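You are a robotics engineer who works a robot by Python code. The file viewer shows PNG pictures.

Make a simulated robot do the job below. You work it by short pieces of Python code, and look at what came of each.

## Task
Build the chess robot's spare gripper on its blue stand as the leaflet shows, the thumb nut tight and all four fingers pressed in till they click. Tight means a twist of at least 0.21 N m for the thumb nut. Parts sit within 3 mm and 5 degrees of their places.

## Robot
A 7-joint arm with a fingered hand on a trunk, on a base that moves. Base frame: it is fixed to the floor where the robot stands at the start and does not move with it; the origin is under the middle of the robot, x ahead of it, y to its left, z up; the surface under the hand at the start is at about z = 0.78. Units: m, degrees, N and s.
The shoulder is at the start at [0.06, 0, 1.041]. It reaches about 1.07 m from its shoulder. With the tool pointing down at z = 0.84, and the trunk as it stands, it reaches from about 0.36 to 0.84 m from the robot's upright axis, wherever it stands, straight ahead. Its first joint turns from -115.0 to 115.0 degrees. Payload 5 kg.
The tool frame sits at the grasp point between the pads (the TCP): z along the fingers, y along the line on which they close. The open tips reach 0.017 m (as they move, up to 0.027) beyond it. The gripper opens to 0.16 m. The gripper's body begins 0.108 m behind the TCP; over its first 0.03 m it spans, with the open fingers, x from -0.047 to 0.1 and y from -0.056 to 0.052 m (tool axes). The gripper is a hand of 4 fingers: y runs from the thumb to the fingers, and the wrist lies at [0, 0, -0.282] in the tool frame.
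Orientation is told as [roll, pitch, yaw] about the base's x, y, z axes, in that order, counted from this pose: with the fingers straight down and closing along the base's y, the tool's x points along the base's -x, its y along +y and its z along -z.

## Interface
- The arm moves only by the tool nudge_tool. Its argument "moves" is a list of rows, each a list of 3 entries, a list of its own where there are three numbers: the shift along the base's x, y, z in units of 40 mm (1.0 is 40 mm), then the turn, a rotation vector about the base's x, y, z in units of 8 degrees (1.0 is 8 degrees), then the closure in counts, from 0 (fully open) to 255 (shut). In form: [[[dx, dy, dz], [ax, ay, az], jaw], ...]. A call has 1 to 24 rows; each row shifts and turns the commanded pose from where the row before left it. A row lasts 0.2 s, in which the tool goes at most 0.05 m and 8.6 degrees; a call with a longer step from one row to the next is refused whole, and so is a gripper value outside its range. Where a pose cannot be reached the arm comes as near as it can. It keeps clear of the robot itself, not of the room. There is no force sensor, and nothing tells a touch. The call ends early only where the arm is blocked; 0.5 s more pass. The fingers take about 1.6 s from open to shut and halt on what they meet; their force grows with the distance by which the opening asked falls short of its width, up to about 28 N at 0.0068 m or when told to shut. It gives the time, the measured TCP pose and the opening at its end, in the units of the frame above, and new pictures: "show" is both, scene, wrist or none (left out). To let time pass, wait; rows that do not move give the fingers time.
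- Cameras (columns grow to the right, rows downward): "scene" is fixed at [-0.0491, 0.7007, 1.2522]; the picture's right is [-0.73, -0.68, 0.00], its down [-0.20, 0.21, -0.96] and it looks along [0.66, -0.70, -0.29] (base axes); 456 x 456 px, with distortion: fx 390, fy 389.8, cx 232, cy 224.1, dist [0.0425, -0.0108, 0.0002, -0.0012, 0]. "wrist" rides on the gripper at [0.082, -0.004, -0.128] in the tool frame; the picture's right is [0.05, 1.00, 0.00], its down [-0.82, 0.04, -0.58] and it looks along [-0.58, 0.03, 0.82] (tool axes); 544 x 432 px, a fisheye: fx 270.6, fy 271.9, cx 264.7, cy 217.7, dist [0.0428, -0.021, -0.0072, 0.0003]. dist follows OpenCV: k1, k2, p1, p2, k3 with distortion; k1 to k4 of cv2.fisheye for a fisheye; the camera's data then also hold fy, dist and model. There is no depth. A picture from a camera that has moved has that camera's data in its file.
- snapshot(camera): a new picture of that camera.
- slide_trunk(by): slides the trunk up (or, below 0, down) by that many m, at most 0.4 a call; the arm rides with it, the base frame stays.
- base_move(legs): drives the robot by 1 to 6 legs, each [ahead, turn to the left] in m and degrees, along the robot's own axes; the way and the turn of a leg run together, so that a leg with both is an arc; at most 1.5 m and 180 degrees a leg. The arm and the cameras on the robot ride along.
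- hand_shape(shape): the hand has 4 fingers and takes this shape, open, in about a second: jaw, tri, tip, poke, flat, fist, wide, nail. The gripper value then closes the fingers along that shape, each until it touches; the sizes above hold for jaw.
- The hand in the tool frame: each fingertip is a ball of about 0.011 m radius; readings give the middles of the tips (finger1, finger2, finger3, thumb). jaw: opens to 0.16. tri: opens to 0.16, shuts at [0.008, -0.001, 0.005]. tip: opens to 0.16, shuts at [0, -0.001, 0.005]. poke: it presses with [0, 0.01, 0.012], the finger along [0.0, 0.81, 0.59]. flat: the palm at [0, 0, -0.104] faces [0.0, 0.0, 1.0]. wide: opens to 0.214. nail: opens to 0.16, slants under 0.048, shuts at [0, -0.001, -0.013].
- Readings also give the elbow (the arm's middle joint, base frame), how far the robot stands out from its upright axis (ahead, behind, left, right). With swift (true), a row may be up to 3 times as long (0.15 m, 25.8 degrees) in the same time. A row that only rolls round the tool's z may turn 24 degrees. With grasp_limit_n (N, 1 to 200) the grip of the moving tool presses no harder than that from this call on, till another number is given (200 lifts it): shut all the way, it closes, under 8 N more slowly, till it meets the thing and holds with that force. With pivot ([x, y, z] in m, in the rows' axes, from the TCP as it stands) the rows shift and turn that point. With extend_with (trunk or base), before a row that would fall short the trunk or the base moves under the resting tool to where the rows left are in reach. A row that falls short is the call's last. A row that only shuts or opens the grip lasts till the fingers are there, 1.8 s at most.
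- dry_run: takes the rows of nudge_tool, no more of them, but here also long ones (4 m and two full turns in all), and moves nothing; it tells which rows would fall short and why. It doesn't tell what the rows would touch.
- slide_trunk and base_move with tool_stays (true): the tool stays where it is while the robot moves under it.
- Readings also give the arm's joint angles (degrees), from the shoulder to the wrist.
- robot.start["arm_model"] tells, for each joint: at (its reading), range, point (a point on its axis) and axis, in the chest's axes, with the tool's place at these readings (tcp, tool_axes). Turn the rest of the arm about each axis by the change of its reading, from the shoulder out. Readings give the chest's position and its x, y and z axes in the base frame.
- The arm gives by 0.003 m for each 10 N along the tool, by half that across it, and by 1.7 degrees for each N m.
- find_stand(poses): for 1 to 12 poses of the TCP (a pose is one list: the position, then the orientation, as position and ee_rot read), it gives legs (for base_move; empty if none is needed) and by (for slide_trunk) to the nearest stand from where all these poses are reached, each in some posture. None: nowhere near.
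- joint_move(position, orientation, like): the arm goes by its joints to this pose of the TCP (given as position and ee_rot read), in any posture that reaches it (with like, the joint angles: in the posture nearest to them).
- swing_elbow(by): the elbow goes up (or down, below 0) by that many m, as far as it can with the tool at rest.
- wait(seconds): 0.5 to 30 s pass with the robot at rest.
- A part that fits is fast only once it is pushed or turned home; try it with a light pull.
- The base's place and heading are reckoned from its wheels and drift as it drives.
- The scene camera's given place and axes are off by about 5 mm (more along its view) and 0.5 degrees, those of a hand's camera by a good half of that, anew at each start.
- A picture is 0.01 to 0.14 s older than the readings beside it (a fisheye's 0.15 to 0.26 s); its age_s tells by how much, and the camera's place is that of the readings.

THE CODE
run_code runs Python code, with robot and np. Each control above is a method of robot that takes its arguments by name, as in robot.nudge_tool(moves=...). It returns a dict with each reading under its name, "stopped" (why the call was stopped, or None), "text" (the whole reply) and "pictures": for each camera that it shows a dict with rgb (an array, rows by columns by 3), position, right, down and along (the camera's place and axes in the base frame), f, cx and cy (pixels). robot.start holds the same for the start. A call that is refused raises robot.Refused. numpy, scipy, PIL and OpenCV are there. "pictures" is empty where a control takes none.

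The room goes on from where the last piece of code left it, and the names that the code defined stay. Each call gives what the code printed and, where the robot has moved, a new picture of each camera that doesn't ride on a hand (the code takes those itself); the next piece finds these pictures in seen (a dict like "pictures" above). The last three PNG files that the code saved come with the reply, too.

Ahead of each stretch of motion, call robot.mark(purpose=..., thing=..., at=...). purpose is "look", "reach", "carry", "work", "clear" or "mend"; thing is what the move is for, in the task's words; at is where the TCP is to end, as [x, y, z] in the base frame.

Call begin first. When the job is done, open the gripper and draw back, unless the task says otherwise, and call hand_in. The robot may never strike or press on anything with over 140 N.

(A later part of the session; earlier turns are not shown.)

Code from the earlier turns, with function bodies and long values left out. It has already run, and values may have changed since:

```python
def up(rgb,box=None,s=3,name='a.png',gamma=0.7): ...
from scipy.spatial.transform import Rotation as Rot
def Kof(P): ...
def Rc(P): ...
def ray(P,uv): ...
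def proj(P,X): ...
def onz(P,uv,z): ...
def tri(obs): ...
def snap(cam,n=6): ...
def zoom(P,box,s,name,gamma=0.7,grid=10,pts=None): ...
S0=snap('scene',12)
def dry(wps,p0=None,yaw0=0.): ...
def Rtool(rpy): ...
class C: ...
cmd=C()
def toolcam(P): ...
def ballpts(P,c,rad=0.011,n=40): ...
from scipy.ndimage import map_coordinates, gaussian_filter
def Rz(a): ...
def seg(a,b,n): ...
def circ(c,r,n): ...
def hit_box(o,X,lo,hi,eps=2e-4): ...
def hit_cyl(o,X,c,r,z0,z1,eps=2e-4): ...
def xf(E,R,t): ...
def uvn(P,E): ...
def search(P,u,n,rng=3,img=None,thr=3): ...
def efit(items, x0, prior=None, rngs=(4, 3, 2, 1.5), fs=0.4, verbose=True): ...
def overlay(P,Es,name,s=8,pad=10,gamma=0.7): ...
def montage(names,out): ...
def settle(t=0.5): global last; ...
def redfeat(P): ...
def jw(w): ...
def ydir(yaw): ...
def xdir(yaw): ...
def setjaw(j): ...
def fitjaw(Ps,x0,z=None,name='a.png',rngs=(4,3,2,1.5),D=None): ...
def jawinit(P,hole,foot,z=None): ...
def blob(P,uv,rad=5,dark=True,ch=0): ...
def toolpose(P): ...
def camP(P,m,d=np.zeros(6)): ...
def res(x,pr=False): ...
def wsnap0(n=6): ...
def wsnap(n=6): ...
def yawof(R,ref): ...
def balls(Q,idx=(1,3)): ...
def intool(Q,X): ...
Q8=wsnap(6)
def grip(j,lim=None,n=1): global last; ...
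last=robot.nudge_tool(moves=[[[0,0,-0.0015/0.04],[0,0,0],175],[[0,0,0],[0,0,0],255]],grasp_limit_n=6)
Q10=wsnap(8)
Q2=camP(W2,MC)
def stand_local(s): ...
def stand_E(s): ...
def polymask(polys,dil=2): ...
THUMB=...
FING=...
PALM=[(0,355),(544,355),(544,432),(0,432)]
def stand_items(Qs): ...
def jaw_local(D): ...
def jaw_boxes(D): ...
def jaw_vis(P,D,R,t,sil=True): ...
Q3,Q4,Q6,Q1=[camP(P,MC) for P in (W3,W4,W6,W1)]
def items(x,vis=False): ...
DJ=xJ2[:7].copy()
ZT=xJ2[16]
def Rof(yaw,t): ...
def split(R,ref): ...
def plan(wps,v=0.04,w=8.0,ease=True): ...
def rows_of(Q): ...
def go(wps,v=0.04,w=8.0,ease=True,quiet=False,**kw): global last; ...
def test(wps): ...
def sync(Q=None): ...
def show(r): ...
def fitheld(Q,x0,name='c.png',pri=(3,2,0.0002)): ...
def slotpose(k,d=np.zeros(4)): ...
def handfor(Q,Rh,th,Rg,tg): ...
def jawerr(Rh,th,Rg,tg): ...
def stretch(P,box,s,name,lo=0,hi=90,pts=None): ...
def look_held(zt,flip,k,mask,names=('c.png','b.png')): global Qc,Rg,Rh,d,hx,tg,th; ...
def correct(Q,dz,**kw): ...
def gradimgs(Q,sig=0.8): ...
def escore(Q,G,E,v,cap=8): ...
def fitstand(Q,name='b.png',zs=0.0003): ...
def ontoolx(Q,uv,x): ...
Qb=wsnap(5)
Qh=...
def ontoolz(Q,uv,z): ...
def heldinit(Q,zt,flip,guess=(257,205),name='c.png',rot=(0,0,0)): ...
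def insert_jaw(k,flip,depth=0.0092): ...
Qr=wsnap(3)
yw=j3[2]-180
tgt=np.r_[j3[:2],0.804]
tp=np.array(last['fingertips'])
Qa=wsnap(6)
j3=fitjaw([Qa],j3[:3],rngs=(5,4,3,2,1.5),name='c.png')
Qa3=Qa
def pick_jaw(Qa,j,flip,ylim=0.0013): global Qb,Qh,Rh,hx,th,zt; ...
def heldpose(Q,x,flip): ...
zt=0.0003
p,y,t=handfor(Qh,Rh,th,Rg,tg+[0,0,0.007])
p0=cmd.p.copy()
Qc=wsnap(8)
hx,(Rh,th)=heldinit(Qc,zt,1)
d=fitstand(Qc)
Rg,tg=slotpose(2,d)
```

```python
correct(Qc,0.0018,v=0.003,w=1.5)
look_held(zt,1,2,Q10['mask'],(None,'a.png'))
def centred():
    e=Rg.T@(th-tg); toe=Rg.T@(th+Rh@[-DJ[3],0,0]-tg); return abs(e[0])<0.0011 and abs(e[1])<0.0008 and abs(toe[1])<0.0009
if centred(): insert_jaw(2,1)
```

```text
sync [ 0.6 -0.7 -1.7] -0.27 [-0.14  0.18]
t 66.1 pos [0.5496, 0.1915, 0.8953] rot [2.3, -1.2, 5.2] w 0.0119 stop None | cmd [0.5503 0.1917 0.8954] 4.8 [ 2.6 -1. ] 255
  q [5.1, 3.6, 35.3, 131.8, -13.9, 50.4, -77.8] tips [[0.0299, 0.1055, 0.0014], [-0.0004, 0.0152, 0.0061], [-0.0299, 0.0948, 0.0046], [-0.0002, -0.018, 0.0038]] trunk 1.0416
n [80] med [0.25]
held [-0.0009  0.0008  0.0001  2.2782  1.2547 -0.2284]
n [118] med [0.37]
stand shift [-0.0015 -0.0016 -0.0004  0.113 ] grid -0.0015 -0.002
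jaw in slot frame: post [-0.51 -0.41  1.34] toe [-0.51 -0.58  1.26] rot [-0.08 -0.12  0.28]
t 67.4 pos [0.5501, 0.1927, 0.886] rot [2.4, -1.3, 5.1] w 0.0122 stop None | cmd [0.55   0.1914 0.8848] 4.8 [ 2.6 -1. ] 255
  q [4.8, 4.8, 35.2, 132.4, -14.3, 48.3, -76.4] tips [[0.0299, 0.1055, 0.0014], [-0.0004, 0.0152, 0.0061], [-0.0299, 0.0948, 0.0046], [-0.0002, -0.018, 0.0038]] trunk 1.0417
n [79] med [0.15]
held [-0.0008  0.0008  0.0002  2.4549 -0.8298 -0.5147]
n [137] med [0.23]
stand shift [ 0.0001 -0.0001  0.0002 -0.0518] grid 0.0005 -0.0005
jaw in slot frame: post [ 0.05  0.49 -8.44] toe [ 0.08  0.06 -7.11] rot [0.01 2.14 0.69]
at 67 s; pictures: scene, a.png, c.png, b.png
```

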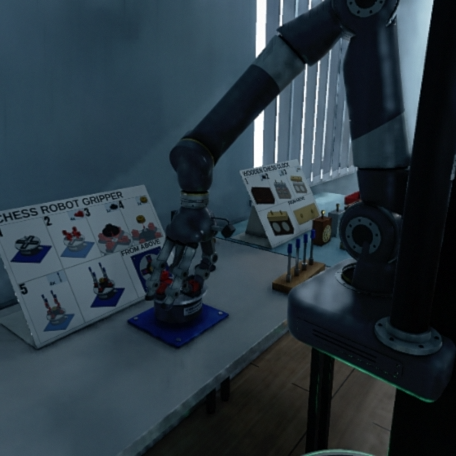

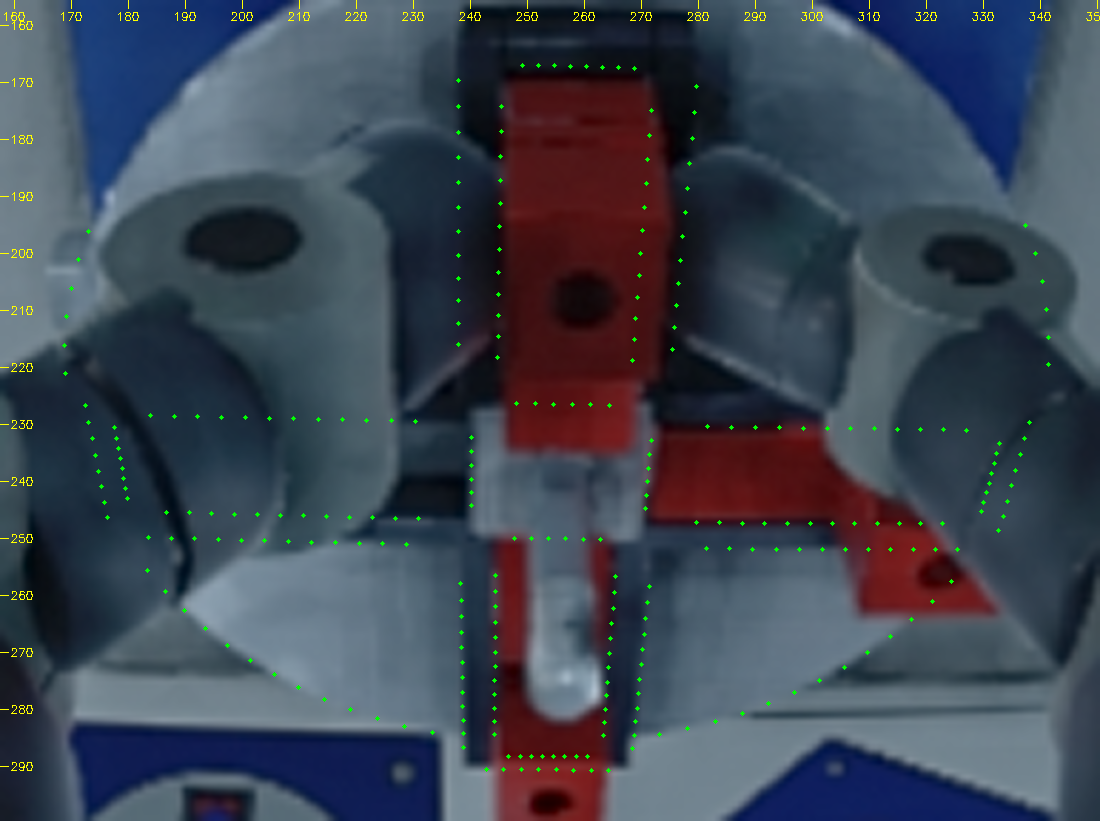

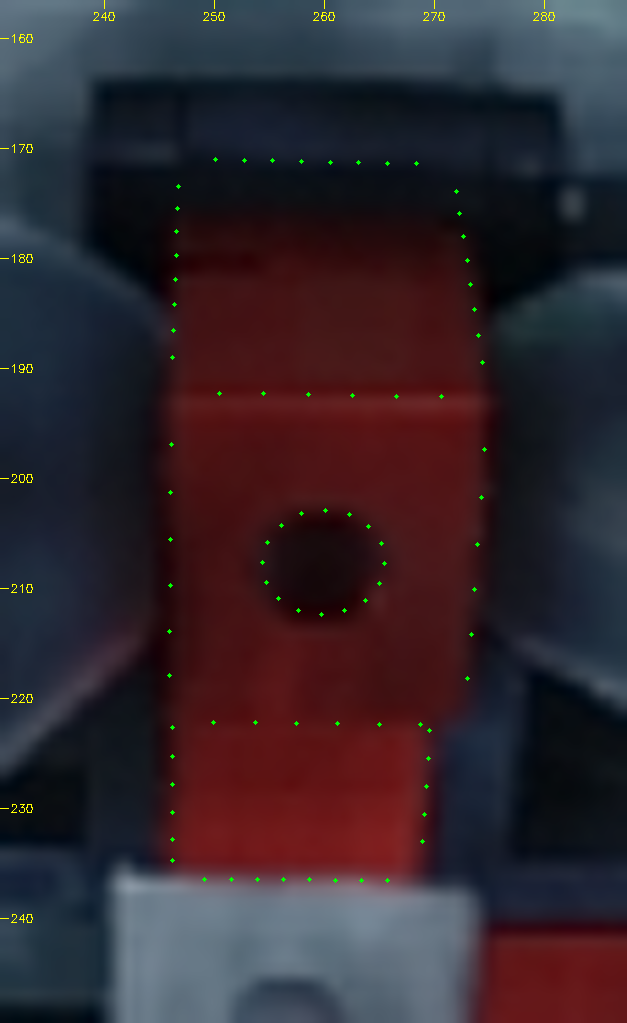

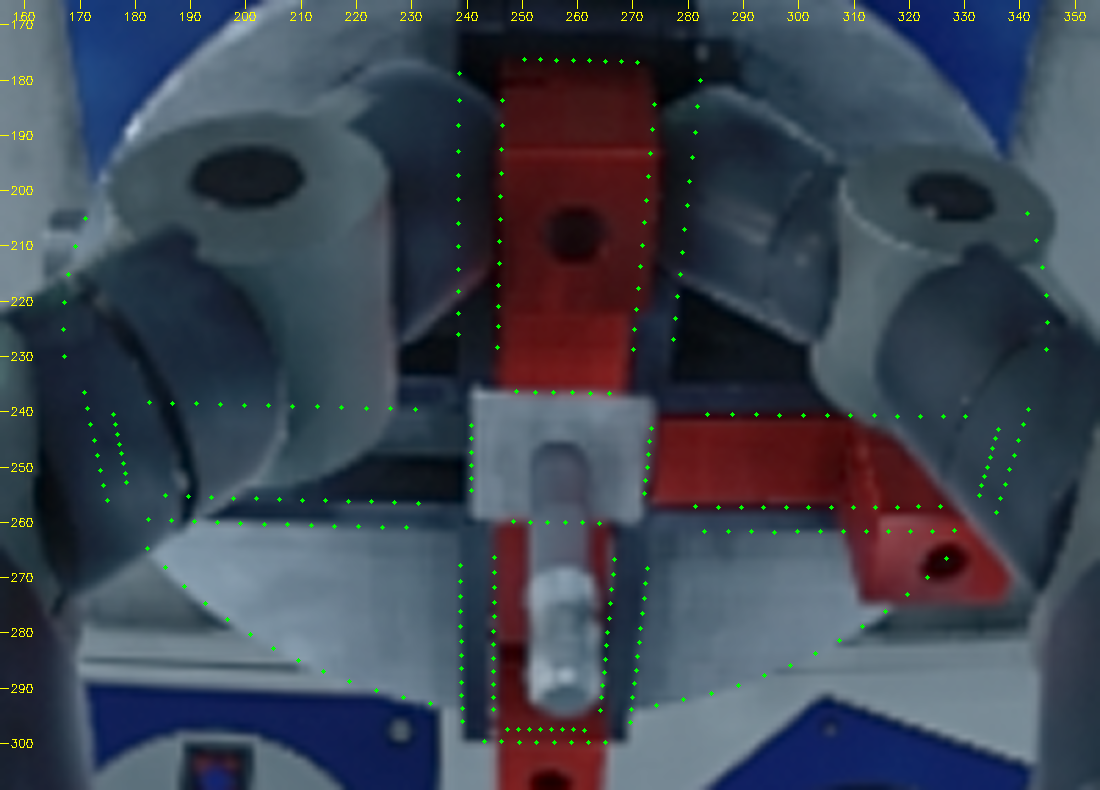

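```python
robot.mark(purpose='clear',thing='red jaw 3',at=[0.55,0.192,0.93])
grip(jw(0.042)); Qr=wsnap(3); zoom(Qr,(150,130,370,310),4,'a.png')
j4=fitjaw([Q2],jawinit(Q2,(253.3,306.3),(251,286.5)),rngs=(3,2,1.5),name=None)
e1=onz(Qa3,[(252,319),(355,293.5)],0.7775); e2=onz(Q2,[(160,304),(290,306.5)],0.7775); print(e1,e2)
def wallimg(P,x,ys,zs):
    Y,Z=np.meshgrid(ys,zs); X=np.stack([x-0.087*Y,Y,Z],-1).reshape(-1,3); u=proj(P,X)
    g=P['rgb'].mean(2); return map_coordinates(g,[u[:,1],u[:,0]],order=1,cval=np.nan).reshape(Y.shape),u.reshape(*Y.shape,2)
Sx=snap('scene',16)
stretch(Q2,(140,290,310,370),6,'b.png',40,110); stretch(Q1,(245,295,370,370),6,'t0.png',40,110); stretch(Qa3,(160,280,370,370),4,'t1.png',30,100); montage(['t0.png','t1.png'],'c.png')
```

```text
t 68.9 pos [0.5498, 0.1912, 0.8839] rot [2.2, -1.2, 5.0] w 0.0422 stop None | cmd [0.55   0.1914 0.8848] 4.8 [ 2.6 -1. ] 188
  q [4.7, 4.9, 35.2, 132.5, -14.5, 48.1, -76.1] tips [[0.0307, 0.12, -0.0095], [0.0004, 0.0324, 0.0058], [-0.0295, 0.1244, -0.0137], [0.0006, -0.033, 0.0035]] trunk 1.0416
n [89] med [0.21]
jaw [ 0.9595 -0.0008 10.8546  0.7773]
[[ 1.0192 -0.284   0.7775]
 [ 1.01   -0.1516  0.7775]] [[ 1.0131 -0.2125  0.7775]
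 [ 0.9932  0.0777  0.7775]]
at 69 s; pictures: scene, t0.png, t1.png, c.png
```

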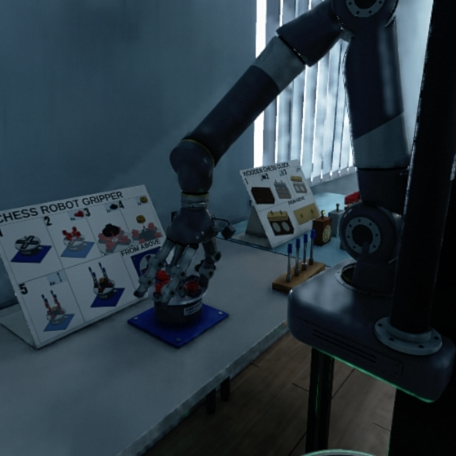

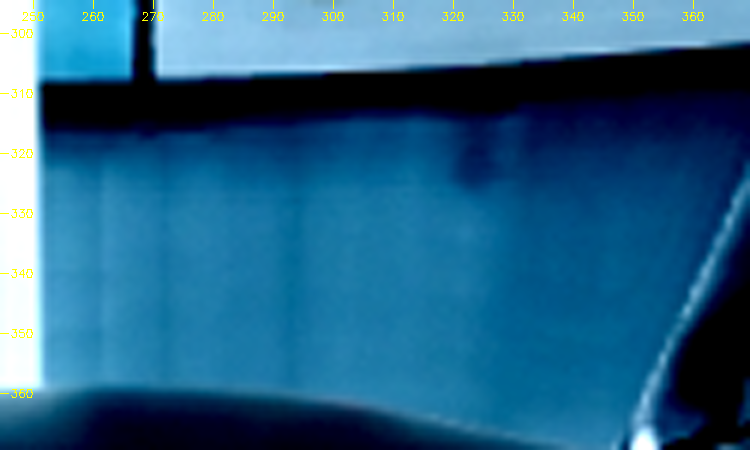

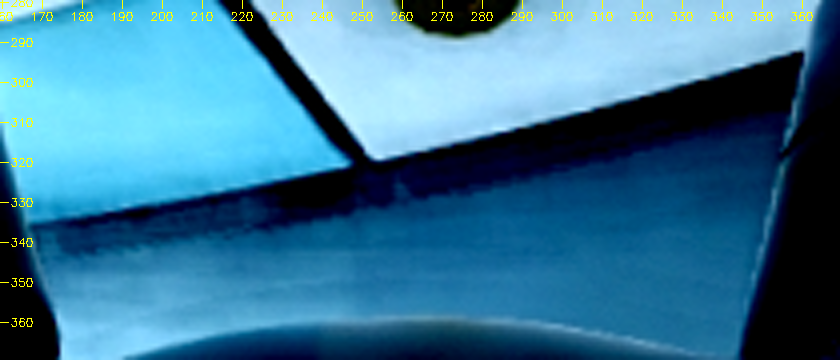

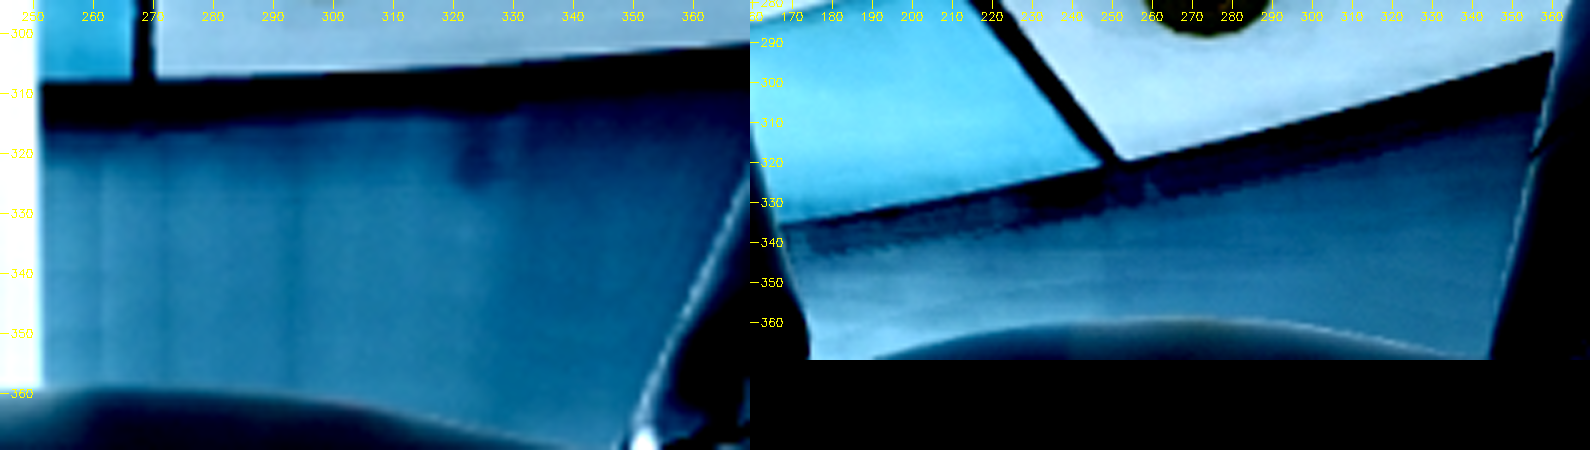

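```python
zoom(Qa3,(0,100,210,400),3.4,'a.png',grid=20); zoom(Q6,(160,230,300,370),6,'b.png'); zoom(Qa3,(470,40,544,260),4.5,'t0.png'); zoom(S0,(225,155,325,255),9,'t1.png'); montage(['t0.png','t1.png'],'c.png')
print(onz(Qa3,[(83,116),(193,276),(155,286),(62,200),(82,235)],0.779))
print(onz(S0,[(272,247),(231,237),(245,233),(264,238),(320,220)],0.781))
print(onz(Q6,[(239,253),(183,331),(209,341)],0.779), onz(Qa3,[(518,208),(540,198),(523,60)],0.779))
```

```text
[[ 0.7315 -0.3342  0.779 ]
 [ 0.9227 -0.3187  0.779 ]
 [ 0.9273 -0.3729  0.779 ]
 [ 0.7907 -0.4119  0.779 ]
 [ 0.8356 -0.4177  0.779 ]]
[[ 0.731  -0.3361  0.781 ]
 [ 0.9116 -0.3176  0.781 ]
 [ 0.9053 -0.3906  0.781 ]
 [ 0.8131 -0.3939  0.781 ]
 [ 0.7884 -0.7513  0.781 ]]
[[0.7557 0.0522 0.779 ]
 [0.9434 0.0696 0.779 ]
 [0.9436 0.1144 0.779 ]] [[0.948  0.0733 0.779 ]
 [0.9456 0.1207 0.779 ]
 [0.7734 0.0555 0.779 ]]
at 69 s; pictures: t0.png, t1.png, c.png
```

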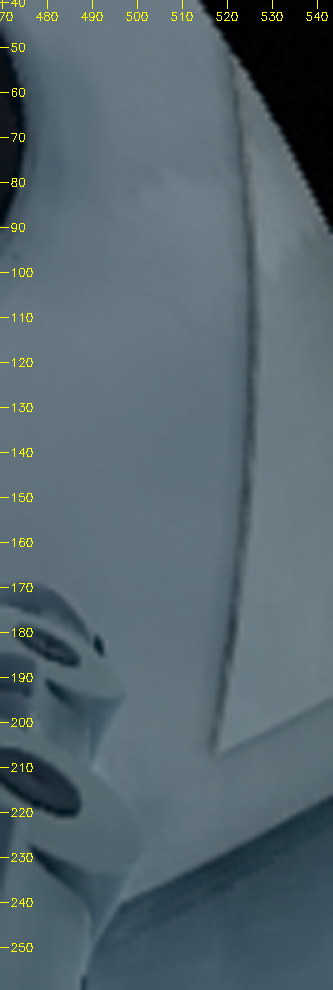

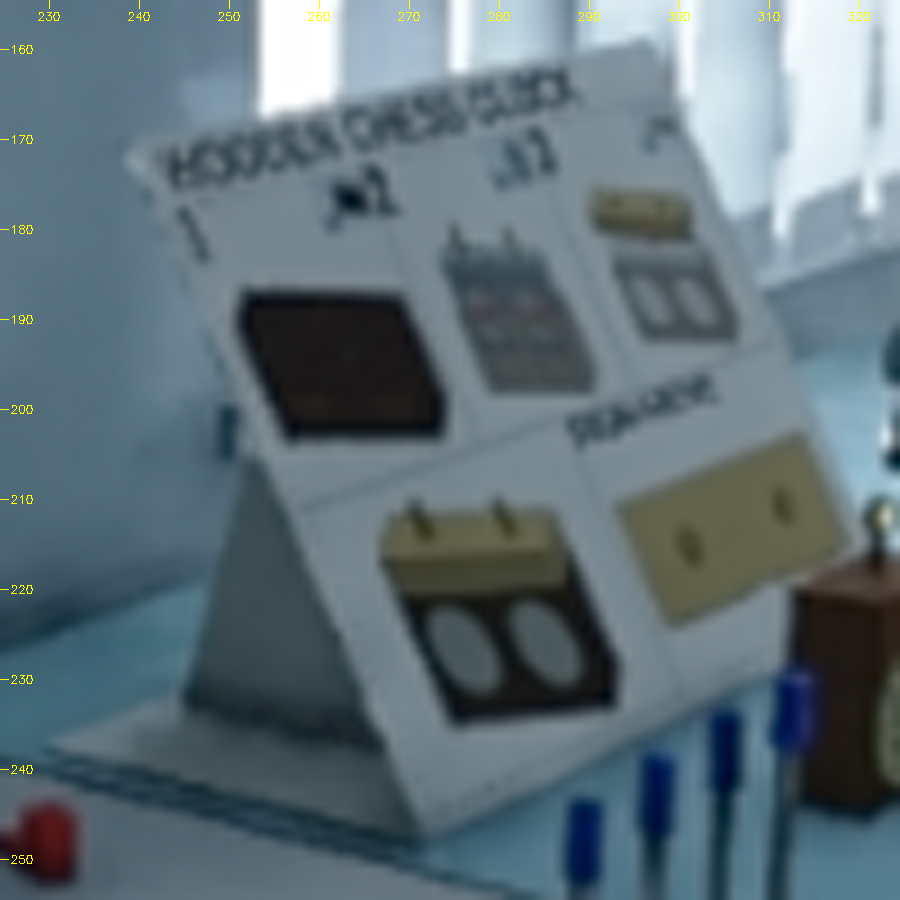

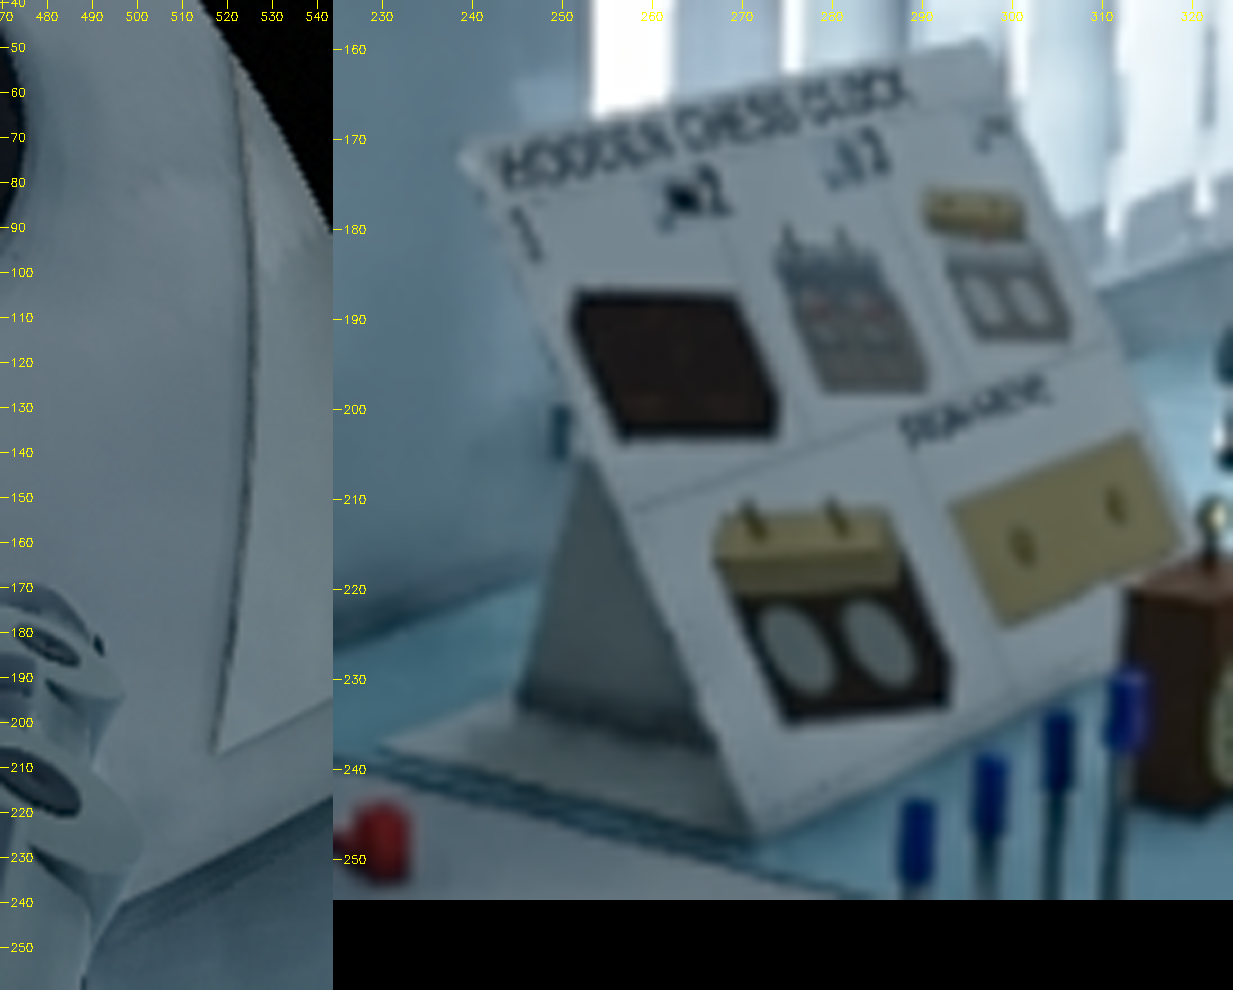

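```python
sync(Qr); p=cmd.p.copy(); yw=10.9; tl=-8*ydir(yw)[:2]; tgt=np.r_[j4[:2],0.804]
W=[(p+[0,0,0.03],None,None),([0.56,0.17,0.95],None,None,[0,0]),([0.70,-0.09,0.94],8,None),([0.86,-0.14,0.90],yw,None,tl),([0.93,-0.10,0.865],yw,None,tl)]
print(test(W+[(tgt+[0,0,0.045],yw,None),(tgt,yw,None)]))
robot.mark(purpose='reach',thing='red jaw 4',at=[float(a) for a in tgt])
go(W,v=0.04)
Qa=wsnap(6); zoom(Qa,(0,0,544,432),2,'b.png',grid=20,pts=balls(Qa)); Sx=snap('scene',4); zoom(Sx,(100,110,300,280),5,'a.png')
```

```text
sync [-0.2 -0.8 -0.8] 0.3 [-0.17  0.04]
every row is in reach
fingertips at the last pose, as now bent (base frame): [[0.907, 0.112, 0.811], [0.955, 0.032, 0.799], [0.964, 0.127, 0.824], [0.967, -0.032, 0.801]]
t 72.8 pos [0.9289, -0.0993, 0.8687] rot [0.2, -8.1, 10.7] w 0.0417 stop None | cmd [ 0.93  -0.1    0.865] 10.9 [ 1.5 -7.9] 188
  q [19.3, 46.5, 17.3, 70.8, -29.8, 66.8, -121.4] tips [[0.0308, 0.1242, -0.0151], [0.0004, 0.0324, 0.0058], [-0.0301, 0.1239, -0.0148], [0.0006, -0.033, 0.0035]] trunk 1.0416
at 73 s; pictures: scene, b.png, a.png
```

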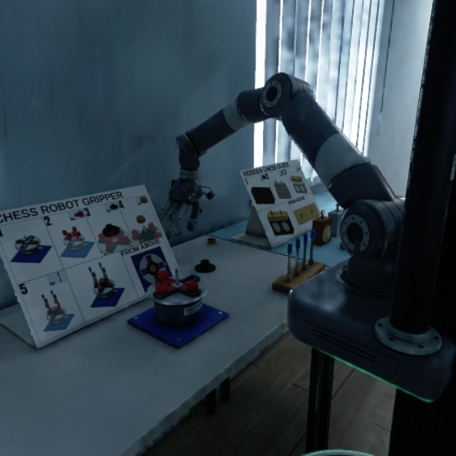

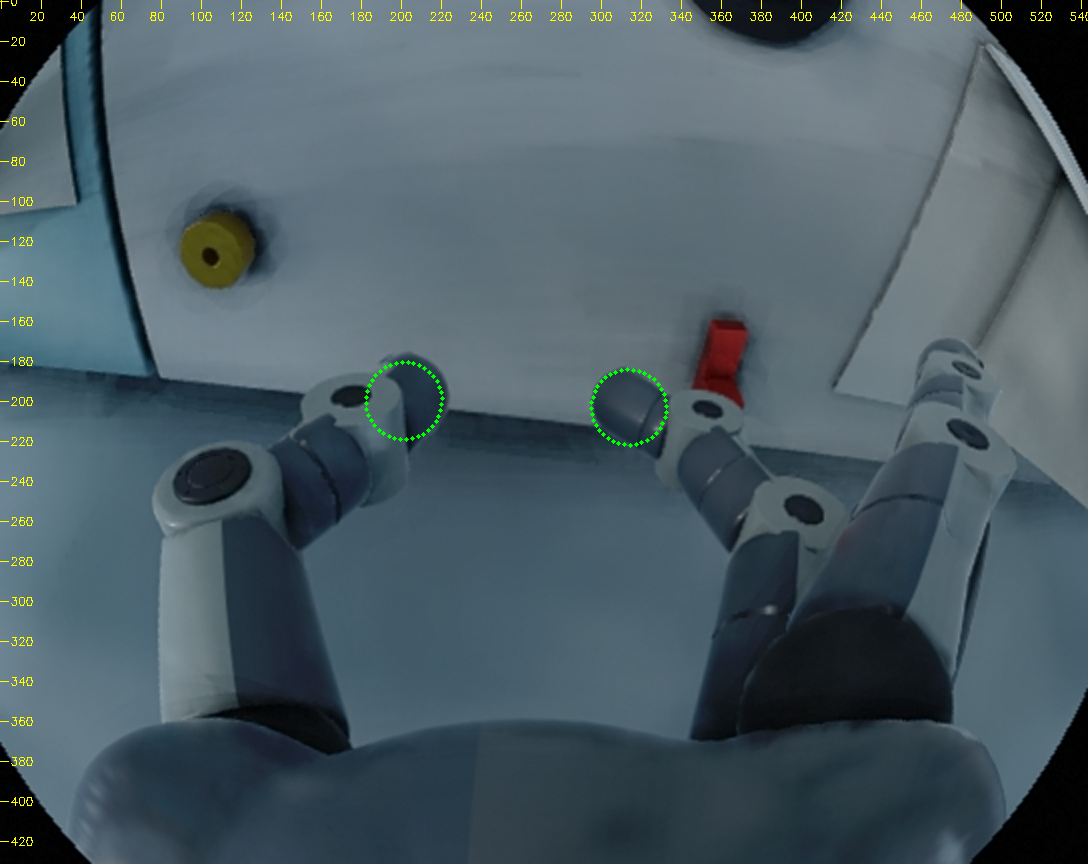

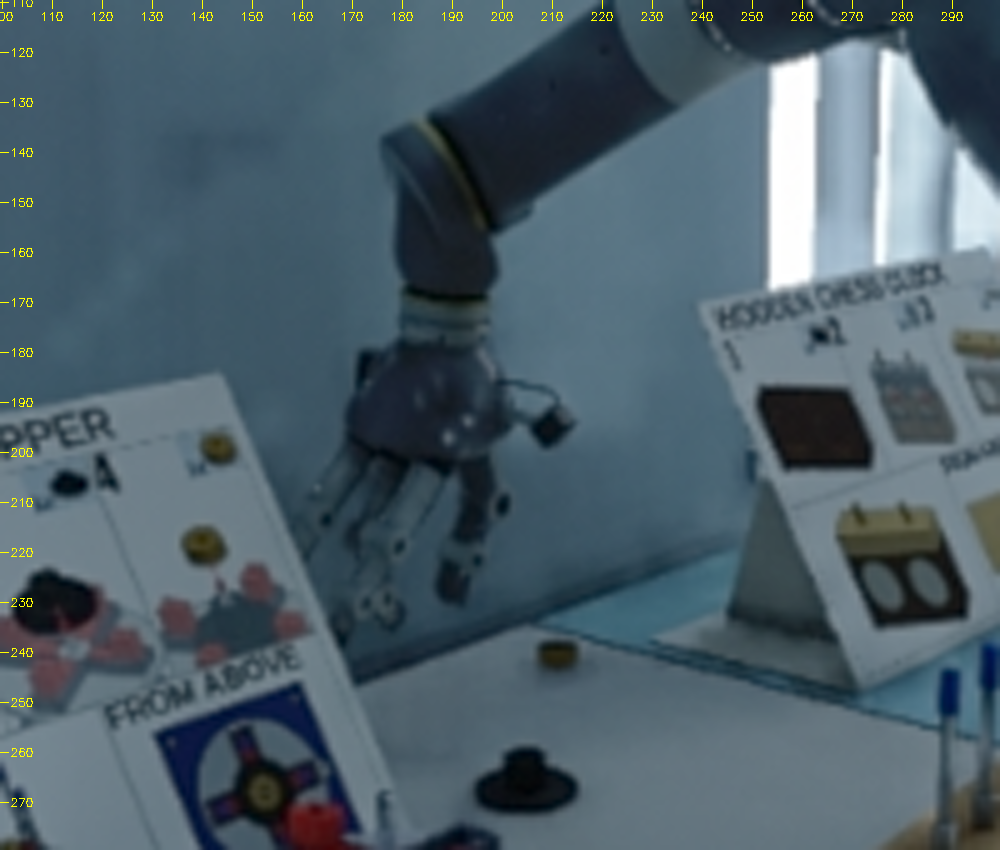

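```python
Qa4=Qa
g=onz(Qa,[(528,92),(497,158),(487,182),(417,192),(492,22),(78,187),(440,228)],0.779); print(g)
print('foot',onz(Qa,[(364,162)],0.786))
if min(g[:3,1])>0.14:
    sync(Qa); go([([0.955,-0.03,0.853],yw,None,tl),(tgt+[0,0,0.045],yw,None,tl)],v=0.025)
    tp=np.array(last['fingertips']); settle(); print('tips moved',np.abs(np.array(last['fingertips'])-tp).max(1))
    Qa=wsnap(6); j4=fitjaw([Qa],j4[:3],rngs=(6,5,4,3,2,1.5),name='c.png'); print(intool(Qa,[*j4[:2],ZT+DJ[2]])); zoom(Qa,(0,0,544,432),2,'b.png',grid=20,pts=balls(Qa))
```

```text
[[ 0.7875  0.1397  0.779 ]
 [ 0.8712  0.1482  0.779 ]
 [ 0.9022  0.1583  0.779 ]
 [ 0.9437  0.0707  0.779 ]
 [ 0.7571  0.0554  0.779 ]
 [ 1.0223 -0.2823  0.779 ]
 [ 0.9821  0.1394  0.779 ]]
foot [[ 0.9255 -0.0076  0.786 ]]
at 73 s; pictures: none, as the robot has not moved
```

```python
sync(Qa); go([([0.955,-0.03,0.853],yw,None,tl),(tgt+[0,0,0.045],yw,None,tl)],v=0.025)
tp=np.array(last['fingertips']); settle(); print('tips moved',np.abs(np.array(last['fingertips'])-tp).max(1))
Qa=wsnap(6); j4=fitjaw([Qa],j4[:3],rngs=(6,5,4,3,2,1.5),name='c.png'); print(intool(Qa,[*j4[:2],ZT+DJ[2]])); zoom(Qa,(0,0,544,432),2,'b.png',grid=20,pts=balls(Qa))
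```

```text
sync [-1.4  0.4  3.2] -0.12 [ 0.21 -0.01]
t 74.5 pos [0.9612, -0.0025, 0.8467] rot [0.1, -8.2, 10.7] w 0.0417 stop None | cmd [ 0.9595 -0.0008  0.849 ] 10.9 [ 1.5 -7.9] 188
  q [9.5, 51.5, 16.4, 64.4, -31.7, 67.8, -113.1] tips [[0.0308, 0.1242, -0.0151], [0.0004, 0.0324, 0.0058], [-0.0301, 0.1239, -0.0148], [0.0006, -0.033, 0.0035]] trunk 1.0416
t 75.0 pos [0.9614, -0.0023, 0.8464] rot [0.2, -8.3, 10.9] w 0.0417 stop None | cmd [ 0.9595 -0.0008  0.849 ] 10.9 [ 1.5 -7.9] 188
  q [9.5, 51.6, 16.4, 64.4, -31.7, 67.7, -113.2] tips [[0.0308, 0.1242, -0.0151], [0.0004, 0.0324, 0.0058], [-0.0301, 0.1239, -0.0148], [0.0006, -0.033, 0.0035]] trunk 1.0416
tips moved [0. 0. 0. 0.]
n [86] med [0.16]
jaw [ 0.9594 -0.0001 10.8595  0.7772]
[0.0075 0.002  0.0413]
at 75 s; pictures: scene, t0.png, c.png, b.png
```

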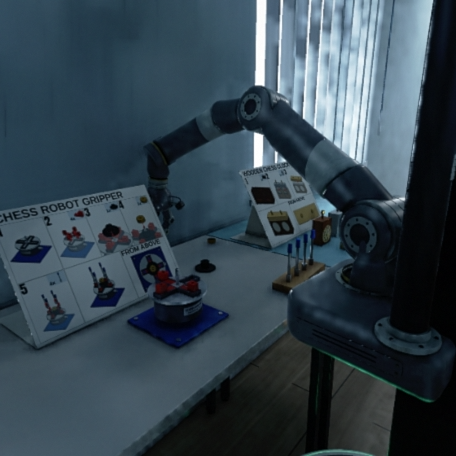

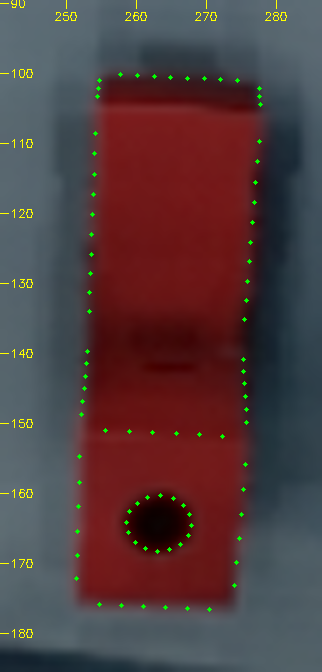

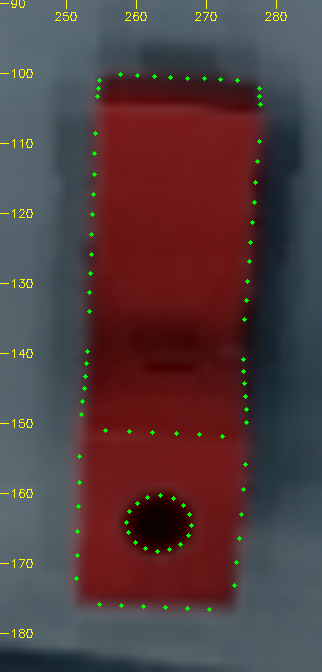

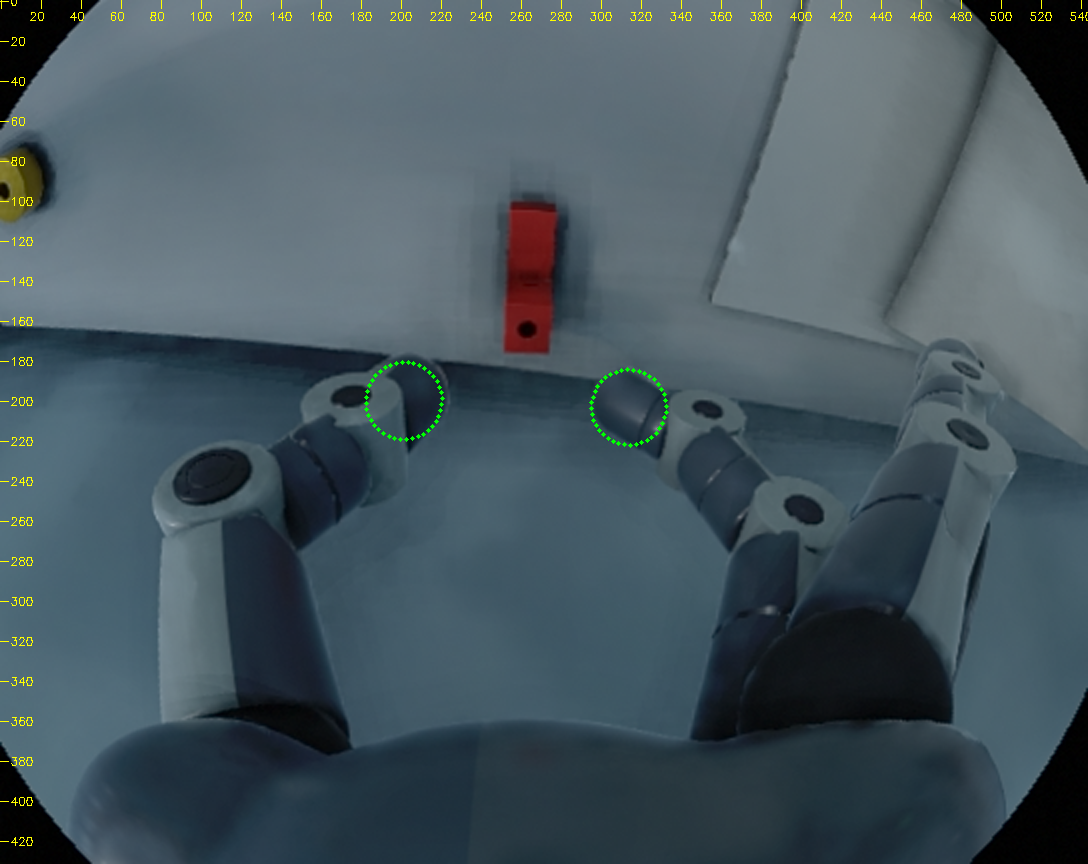

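```python
def heldpose(Q,x,flip=None):
    R=Q['tR']@Rot.from_rotvec(np.radians(x[3:6])).as_matrix()@RN
    return R,Q['tp']+Q['tR']@x[:3]-R@np.array([0,0,DJ[2]])
def fitheld(Q,x0,name='c.png',pri=(3,2,0.0002)):
    Qq={k:v for k,v in Q.items() if k!='mask'}
    def items(x,vis=False):
        R,t=heldpose(Q,x)
        return [jaw_vis(Qq,DJ,R,t)] if vis else [(Qq,xf(jaw_local(DJ),R,t))]
    x,sd=efit(items,x0[:6],prior=lambda x:np.r_[x[3]/pri[0],x[4]/pri[1],(x[2]-x0[2])/pri[2]],rngs=(3,2,1.5,1.2))
    if name: overlay(Qq,[items(x)[0][1][items(x,True)[0]]],name,s=11,pad=14)
    print('held',x); return x,heldpose(Q,x)
def heldinit(Q,zt,flip,guess=(257,205),name='c.png'):
    im=gaussian_filter(Q['rgb'][...,0],2.5); x0,y0=guess; sub=im[y0-8:y0+9,x0-7:x0+8]; i,j=np.unravel_index(sub.argmin(),sub.shape)
    uv=blob(Q,(x0-7+j,y0-8+i),9); e=ontoolz(Q,[uv],zt)[0]
    Qq={k:v for k,v in Q.items() if k!='mask'}; G=gradimgs(Qq); best=(-1,None)
    for rx in np.arange(-6,6.1,1.5):
        for ry in (-4,-2,0,2,4):
            for rz in np.arange(-4,4.1,1):
                R,t=heldpose(Q,np.r_[e,rx,ry,rz]); s=escore(Qq,G,xf(jaw_local(DJ),R,t),jaw_vis(Qq,DJ,R,t))
                if s>best[0]: best=(s,(rx,ry,rz))
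    return fitheld(Q,np.r_[e,best[1],flip],name=name)
sync(Qa); yw=j4[2]; tgt=np.r_[j4[:2],0.8040]+0.0005*ydir(yw)-0.0008*xdir(yw)
go([(tgt+[0,0,0.025],yw,None,tl),(tgt,yw,None)],v=0.012,w=4)
Qb=wsnap(5); jb=fitjaw([Qb],j4[:3],name='a.png',rngs=(5,4,3,2,1.5)); e=intool(Qb,[*jb[:2],ZT+DJ[2]]); print('post in tool',e)
RN=Qb['tR'].T@Rz(jb[2])
if abs(e[1]+0.0005)<0.0015 and abs(e[0])<0.0035 and e[2]<0.002:
    grip(255,6); Qh=wsnap(6); zoom(Qh,(170,120,350,270),5,'b.png',pts=balls(Qh))
    zt=float(e[2]); hx,(Rh,th)=heldinit(Qh,zt,0,guess=tuple(int(a) for a in proj(Qb,[*jb[:2],ZT+DJ[2]])[0]))
```

```text
sync [ 1.9 -1.1 -2.4] -0.08 [ 0.2  -0.12]
t 76.4 pos [0.9581, 0.0019, 0.8035] rot [0.0, -7.7, 10.8] w 0.0417 stop None | cmd [0.9585 0.0003 0.804 ] 10.9 [ 1.5 -7.9] 188
  q [9.1, 54.2, 16.0, 66.2, -31.3, 63.0, -110.6] tips [[0.0308, 0.1242, -0.0151], [0.0004, 0.0324, 0.0058], [-0.0301, 0.1239, -0.0148], [0.0006, -0.033, 0.0035]] trunk 1.0416
n [84] med [0.24]
jaw [ 0.9593  0.0016 10.6569  0.7775]
post in tool [-0.0012 -0.0007 -0.0009]
t 78.3 pos [0.958, 0.002, 0.8037] rot [0.0, -7.7, 10.8] w 0.0118 stop None | cmd [0.9585 0.0003 0.804 ] 10.9 [ 1.5 -7.9] 255
  q [9.1, 54.1, 16.0, 66.3, -31.3, 63.0, -110.6] tips [[0.0298, 0.1144, -0.0081], [-0.0001, 0.0165, 0.0064], [-0.0307, 0.1148, -0.0072], [0.0007, -0.0192, 0.0035]] trunk 1.0416
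n [84] med [0.29]
held [-0.0021  0.0001 -0.0011  0.7441  1.3163 -0.1049]
at 78 s; pictures: scene, a.png, b.png, c.png
```

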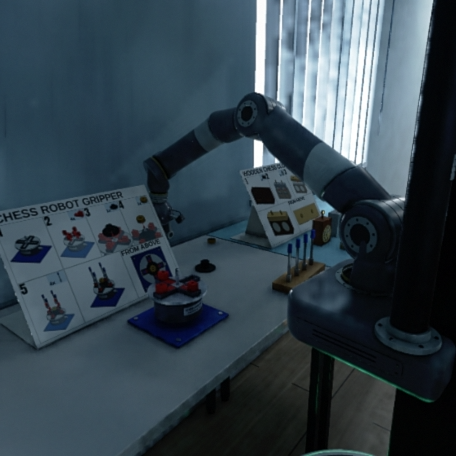

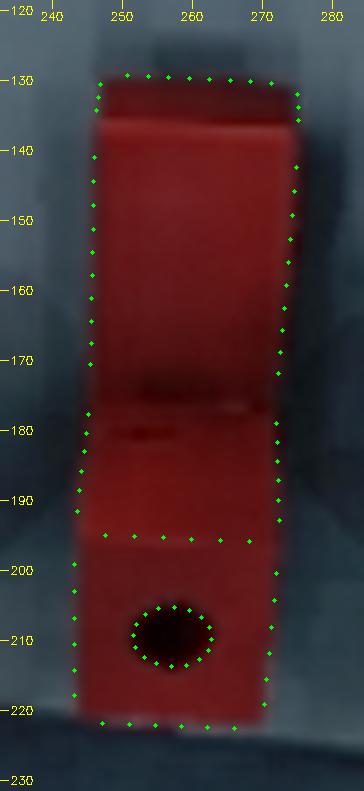

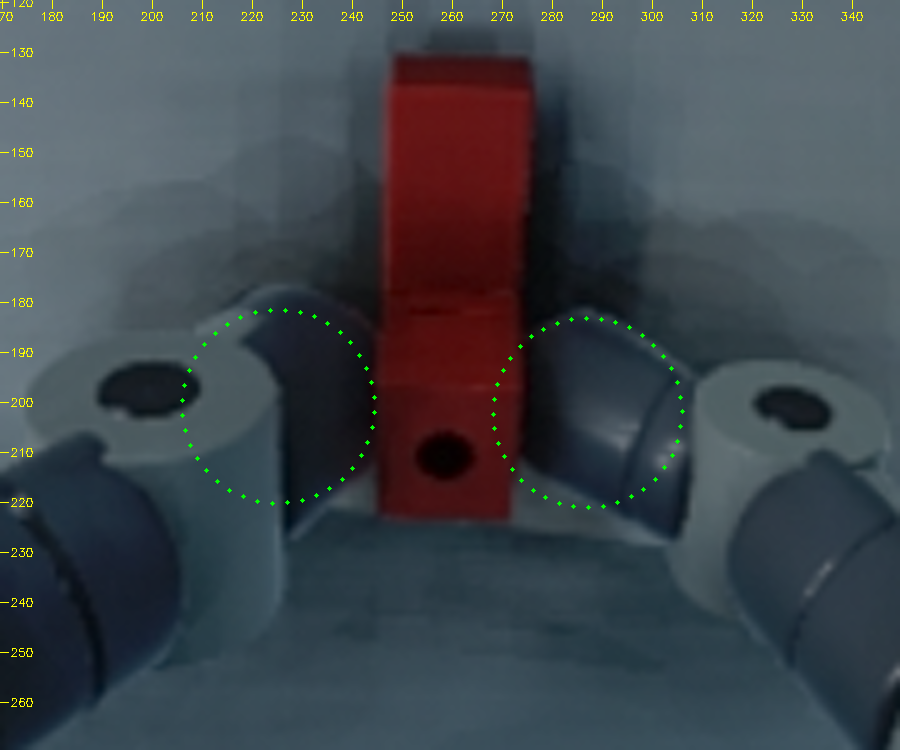

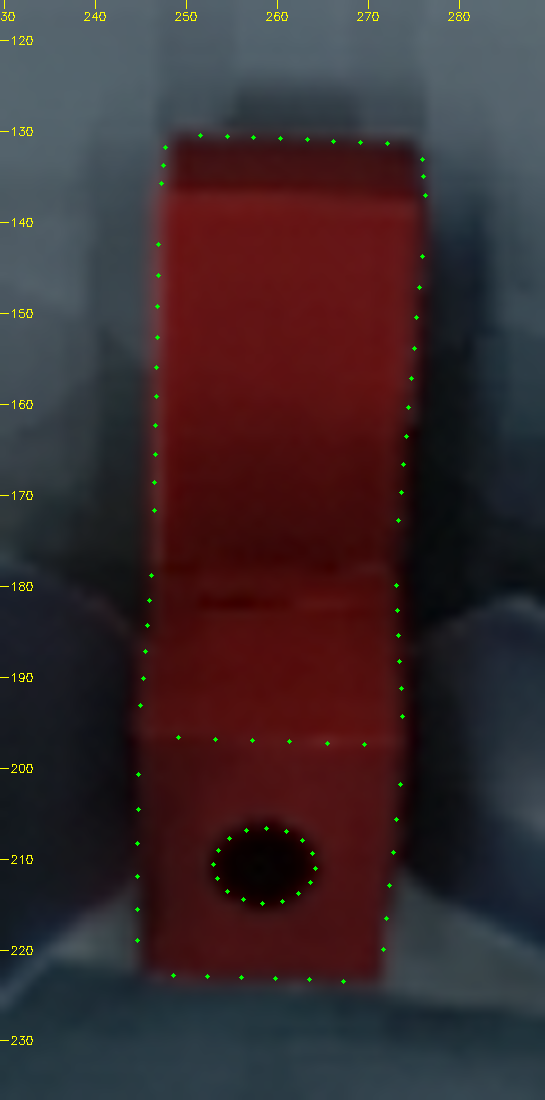

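```python
zt=-0.001
Rh,th=heldpose(Qh,np.r_[hx[:2],zt,2.0,0.5,0.0])
Rg,tg=slotpose(3); sync(Qh); y0=cmd.yaw; cmd.yaw=-60
p,y,t=handfor(Qh,Rh,th,Rg,tg+[0,0,0.007]); print(p,y,t); cmd.yaw=y0
robot.mark(purpose='carry',thing='red jaw 4',at=[float(a) for a in p-[0,0,0.016]])
p0=cmd.p.copy()
go([(p0+[0,0,0.016],None,None)],v=0.008,ease=False,quiet=True,grasp_limit_n=9)
go([(p0+[-0.003,-0.01,0.045],None,None),([0.935,-0.11,0.875],None,None),([0.84,-0.14,0.92],0,None),([0.66,-0.04,0.95],-55,None,t),(p+[0.0,-0.03,0.05],y,None,t),(p+[0,0,0.03],y,None,t)],v=0.04,quiet=True)
go([(p,y,None,t)],v=0.012)
MASK0=polymask([THUMB,FING,PALM,[(243,126),(279,126),(277,226),(243,226)]])
Qc=wsnap(8); Qc['mask']=MASK0; hx,(Rh,th)=heldinit(Qc,zt,0,guess=(258,210)); d=fitstand(Qc); Rg,tg=slotpose(3,d); jawerr(Rh,th,Rg,tg)
```

```text
sync [-0.5  2.  -0.2] -0.08 [-0.09  0.33]
[0.6035 0.1513 0.8999] -84.79195528207406 [-7.9373 -2.7105]
t 84.9 pos [0.6044, 0.1502, 0.9004] rot [1.6, -8.4, -84.5] w 0.0107 stop None | cmd [0.6035 0.1513 0.8999] -84.8 [-7.9 -2.7] 255
  q [-8.5, 9.3, 20.4, 124.2, -30.8, 58.3, 17.5] tips [[0.0302, 0.0946, 0.0039], [-0.0001, 0.0165, 0.0064], [-0.03, 0.0951, 0.0036], [-0.0003, -0.0177, 0.0039]] trunk 1.0416
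n [100] med [0.31]
held [-0.0018  0.0007 -0.0011  2.682  -0.6576  0.5299]
n [175] med [0.32]
stand shift [ 0.0006 -0.0017 -0.0006 -0.0298] grid 0.001 -0.0015
jaw in slot frame: post [-0.99  0.52  7.81] toe [-0.98  0.69  6.96] rot [-0.88 -1.37 -0.27]
at 85 s; pictures: scene, c.png, b.png
```

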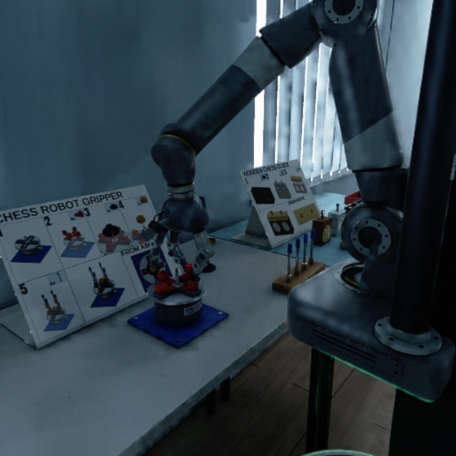

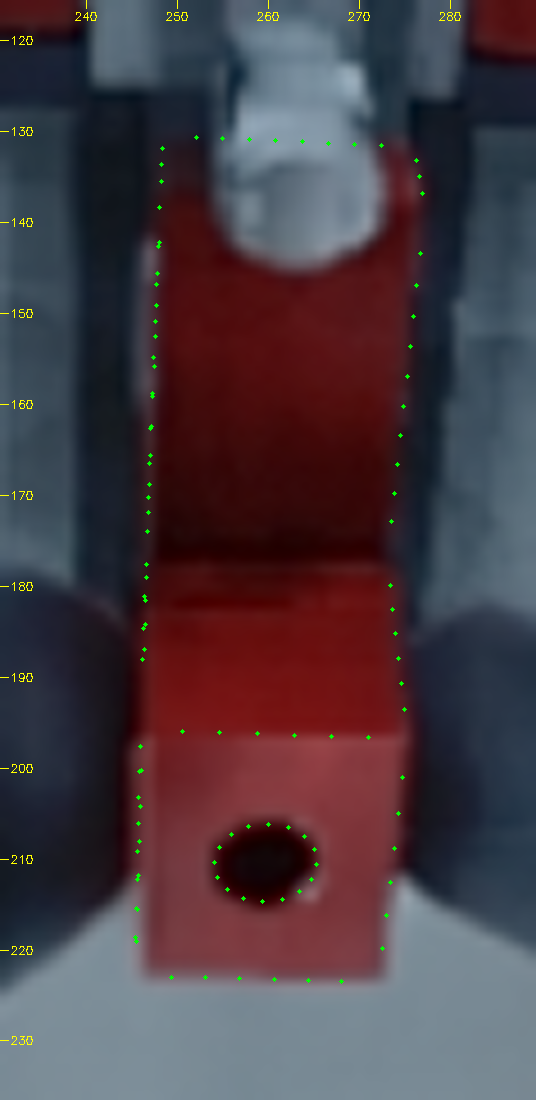

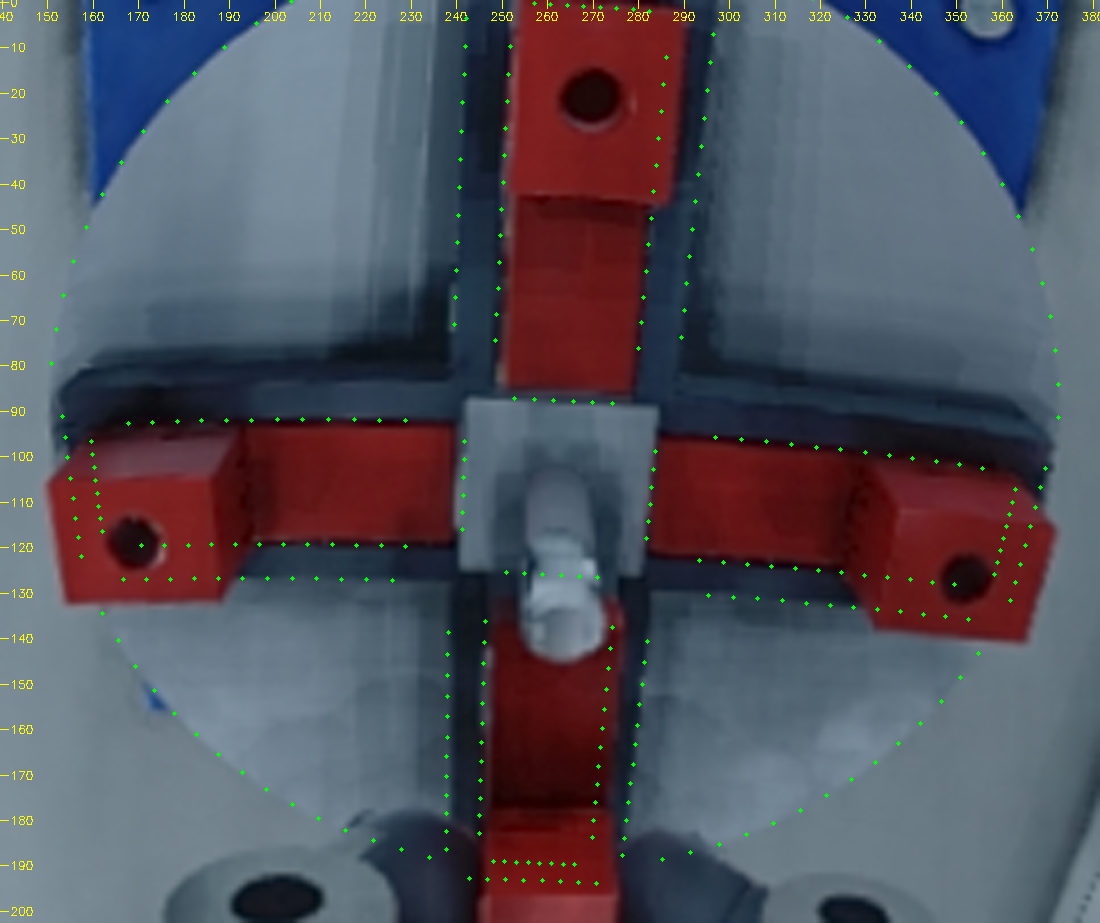

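```python
Qst=Qc
correct(Qc,0.002,v=0.003,w=1.5)
look_held(zt,0,3,MASK0,(None,'a.png'))
if centred(): insert_jaw(3,0)
```

```text
sync [ 0.8 -0.3  0.1] 0.36 [-0.22  0.22]
t 86.0 pos [0.6026, 0.1483, 0.8936] rot [2.8, -7.2, -84.6] w 0.0107 stop None | cmd [0.6035 0.1493 0.8942] -84.2 [-6.7 -3.3] 255
  q [-7.9, 8.6, 20.3, 126.0, -29.2, 54.8, 17.9] tips [[0.0302, 0.0946, 0.0039], [-0.0001, 0.0165, 0.0064], [-0.03, 0.0951, 0.0036], [-0.0003, -0.0177, 0.0039]] trunk 1.0416
n [105] med [0.29]
held [-0.0018  0.0008 -0.0012  3.3406 -0.0447 -0.431 ]
n [175] med [0.33]
stand shift [-0.0003 -0.0015 -0.0001  0.0062] grid -0.0005 -0.001
jaw in slot frame: post [ 0.23 -0.63  1.  ] toe [ 0.24 -1.04  1.27] rot [-0.51  0.42  0.66]
at 86 s; pictures: scene, a.png
```

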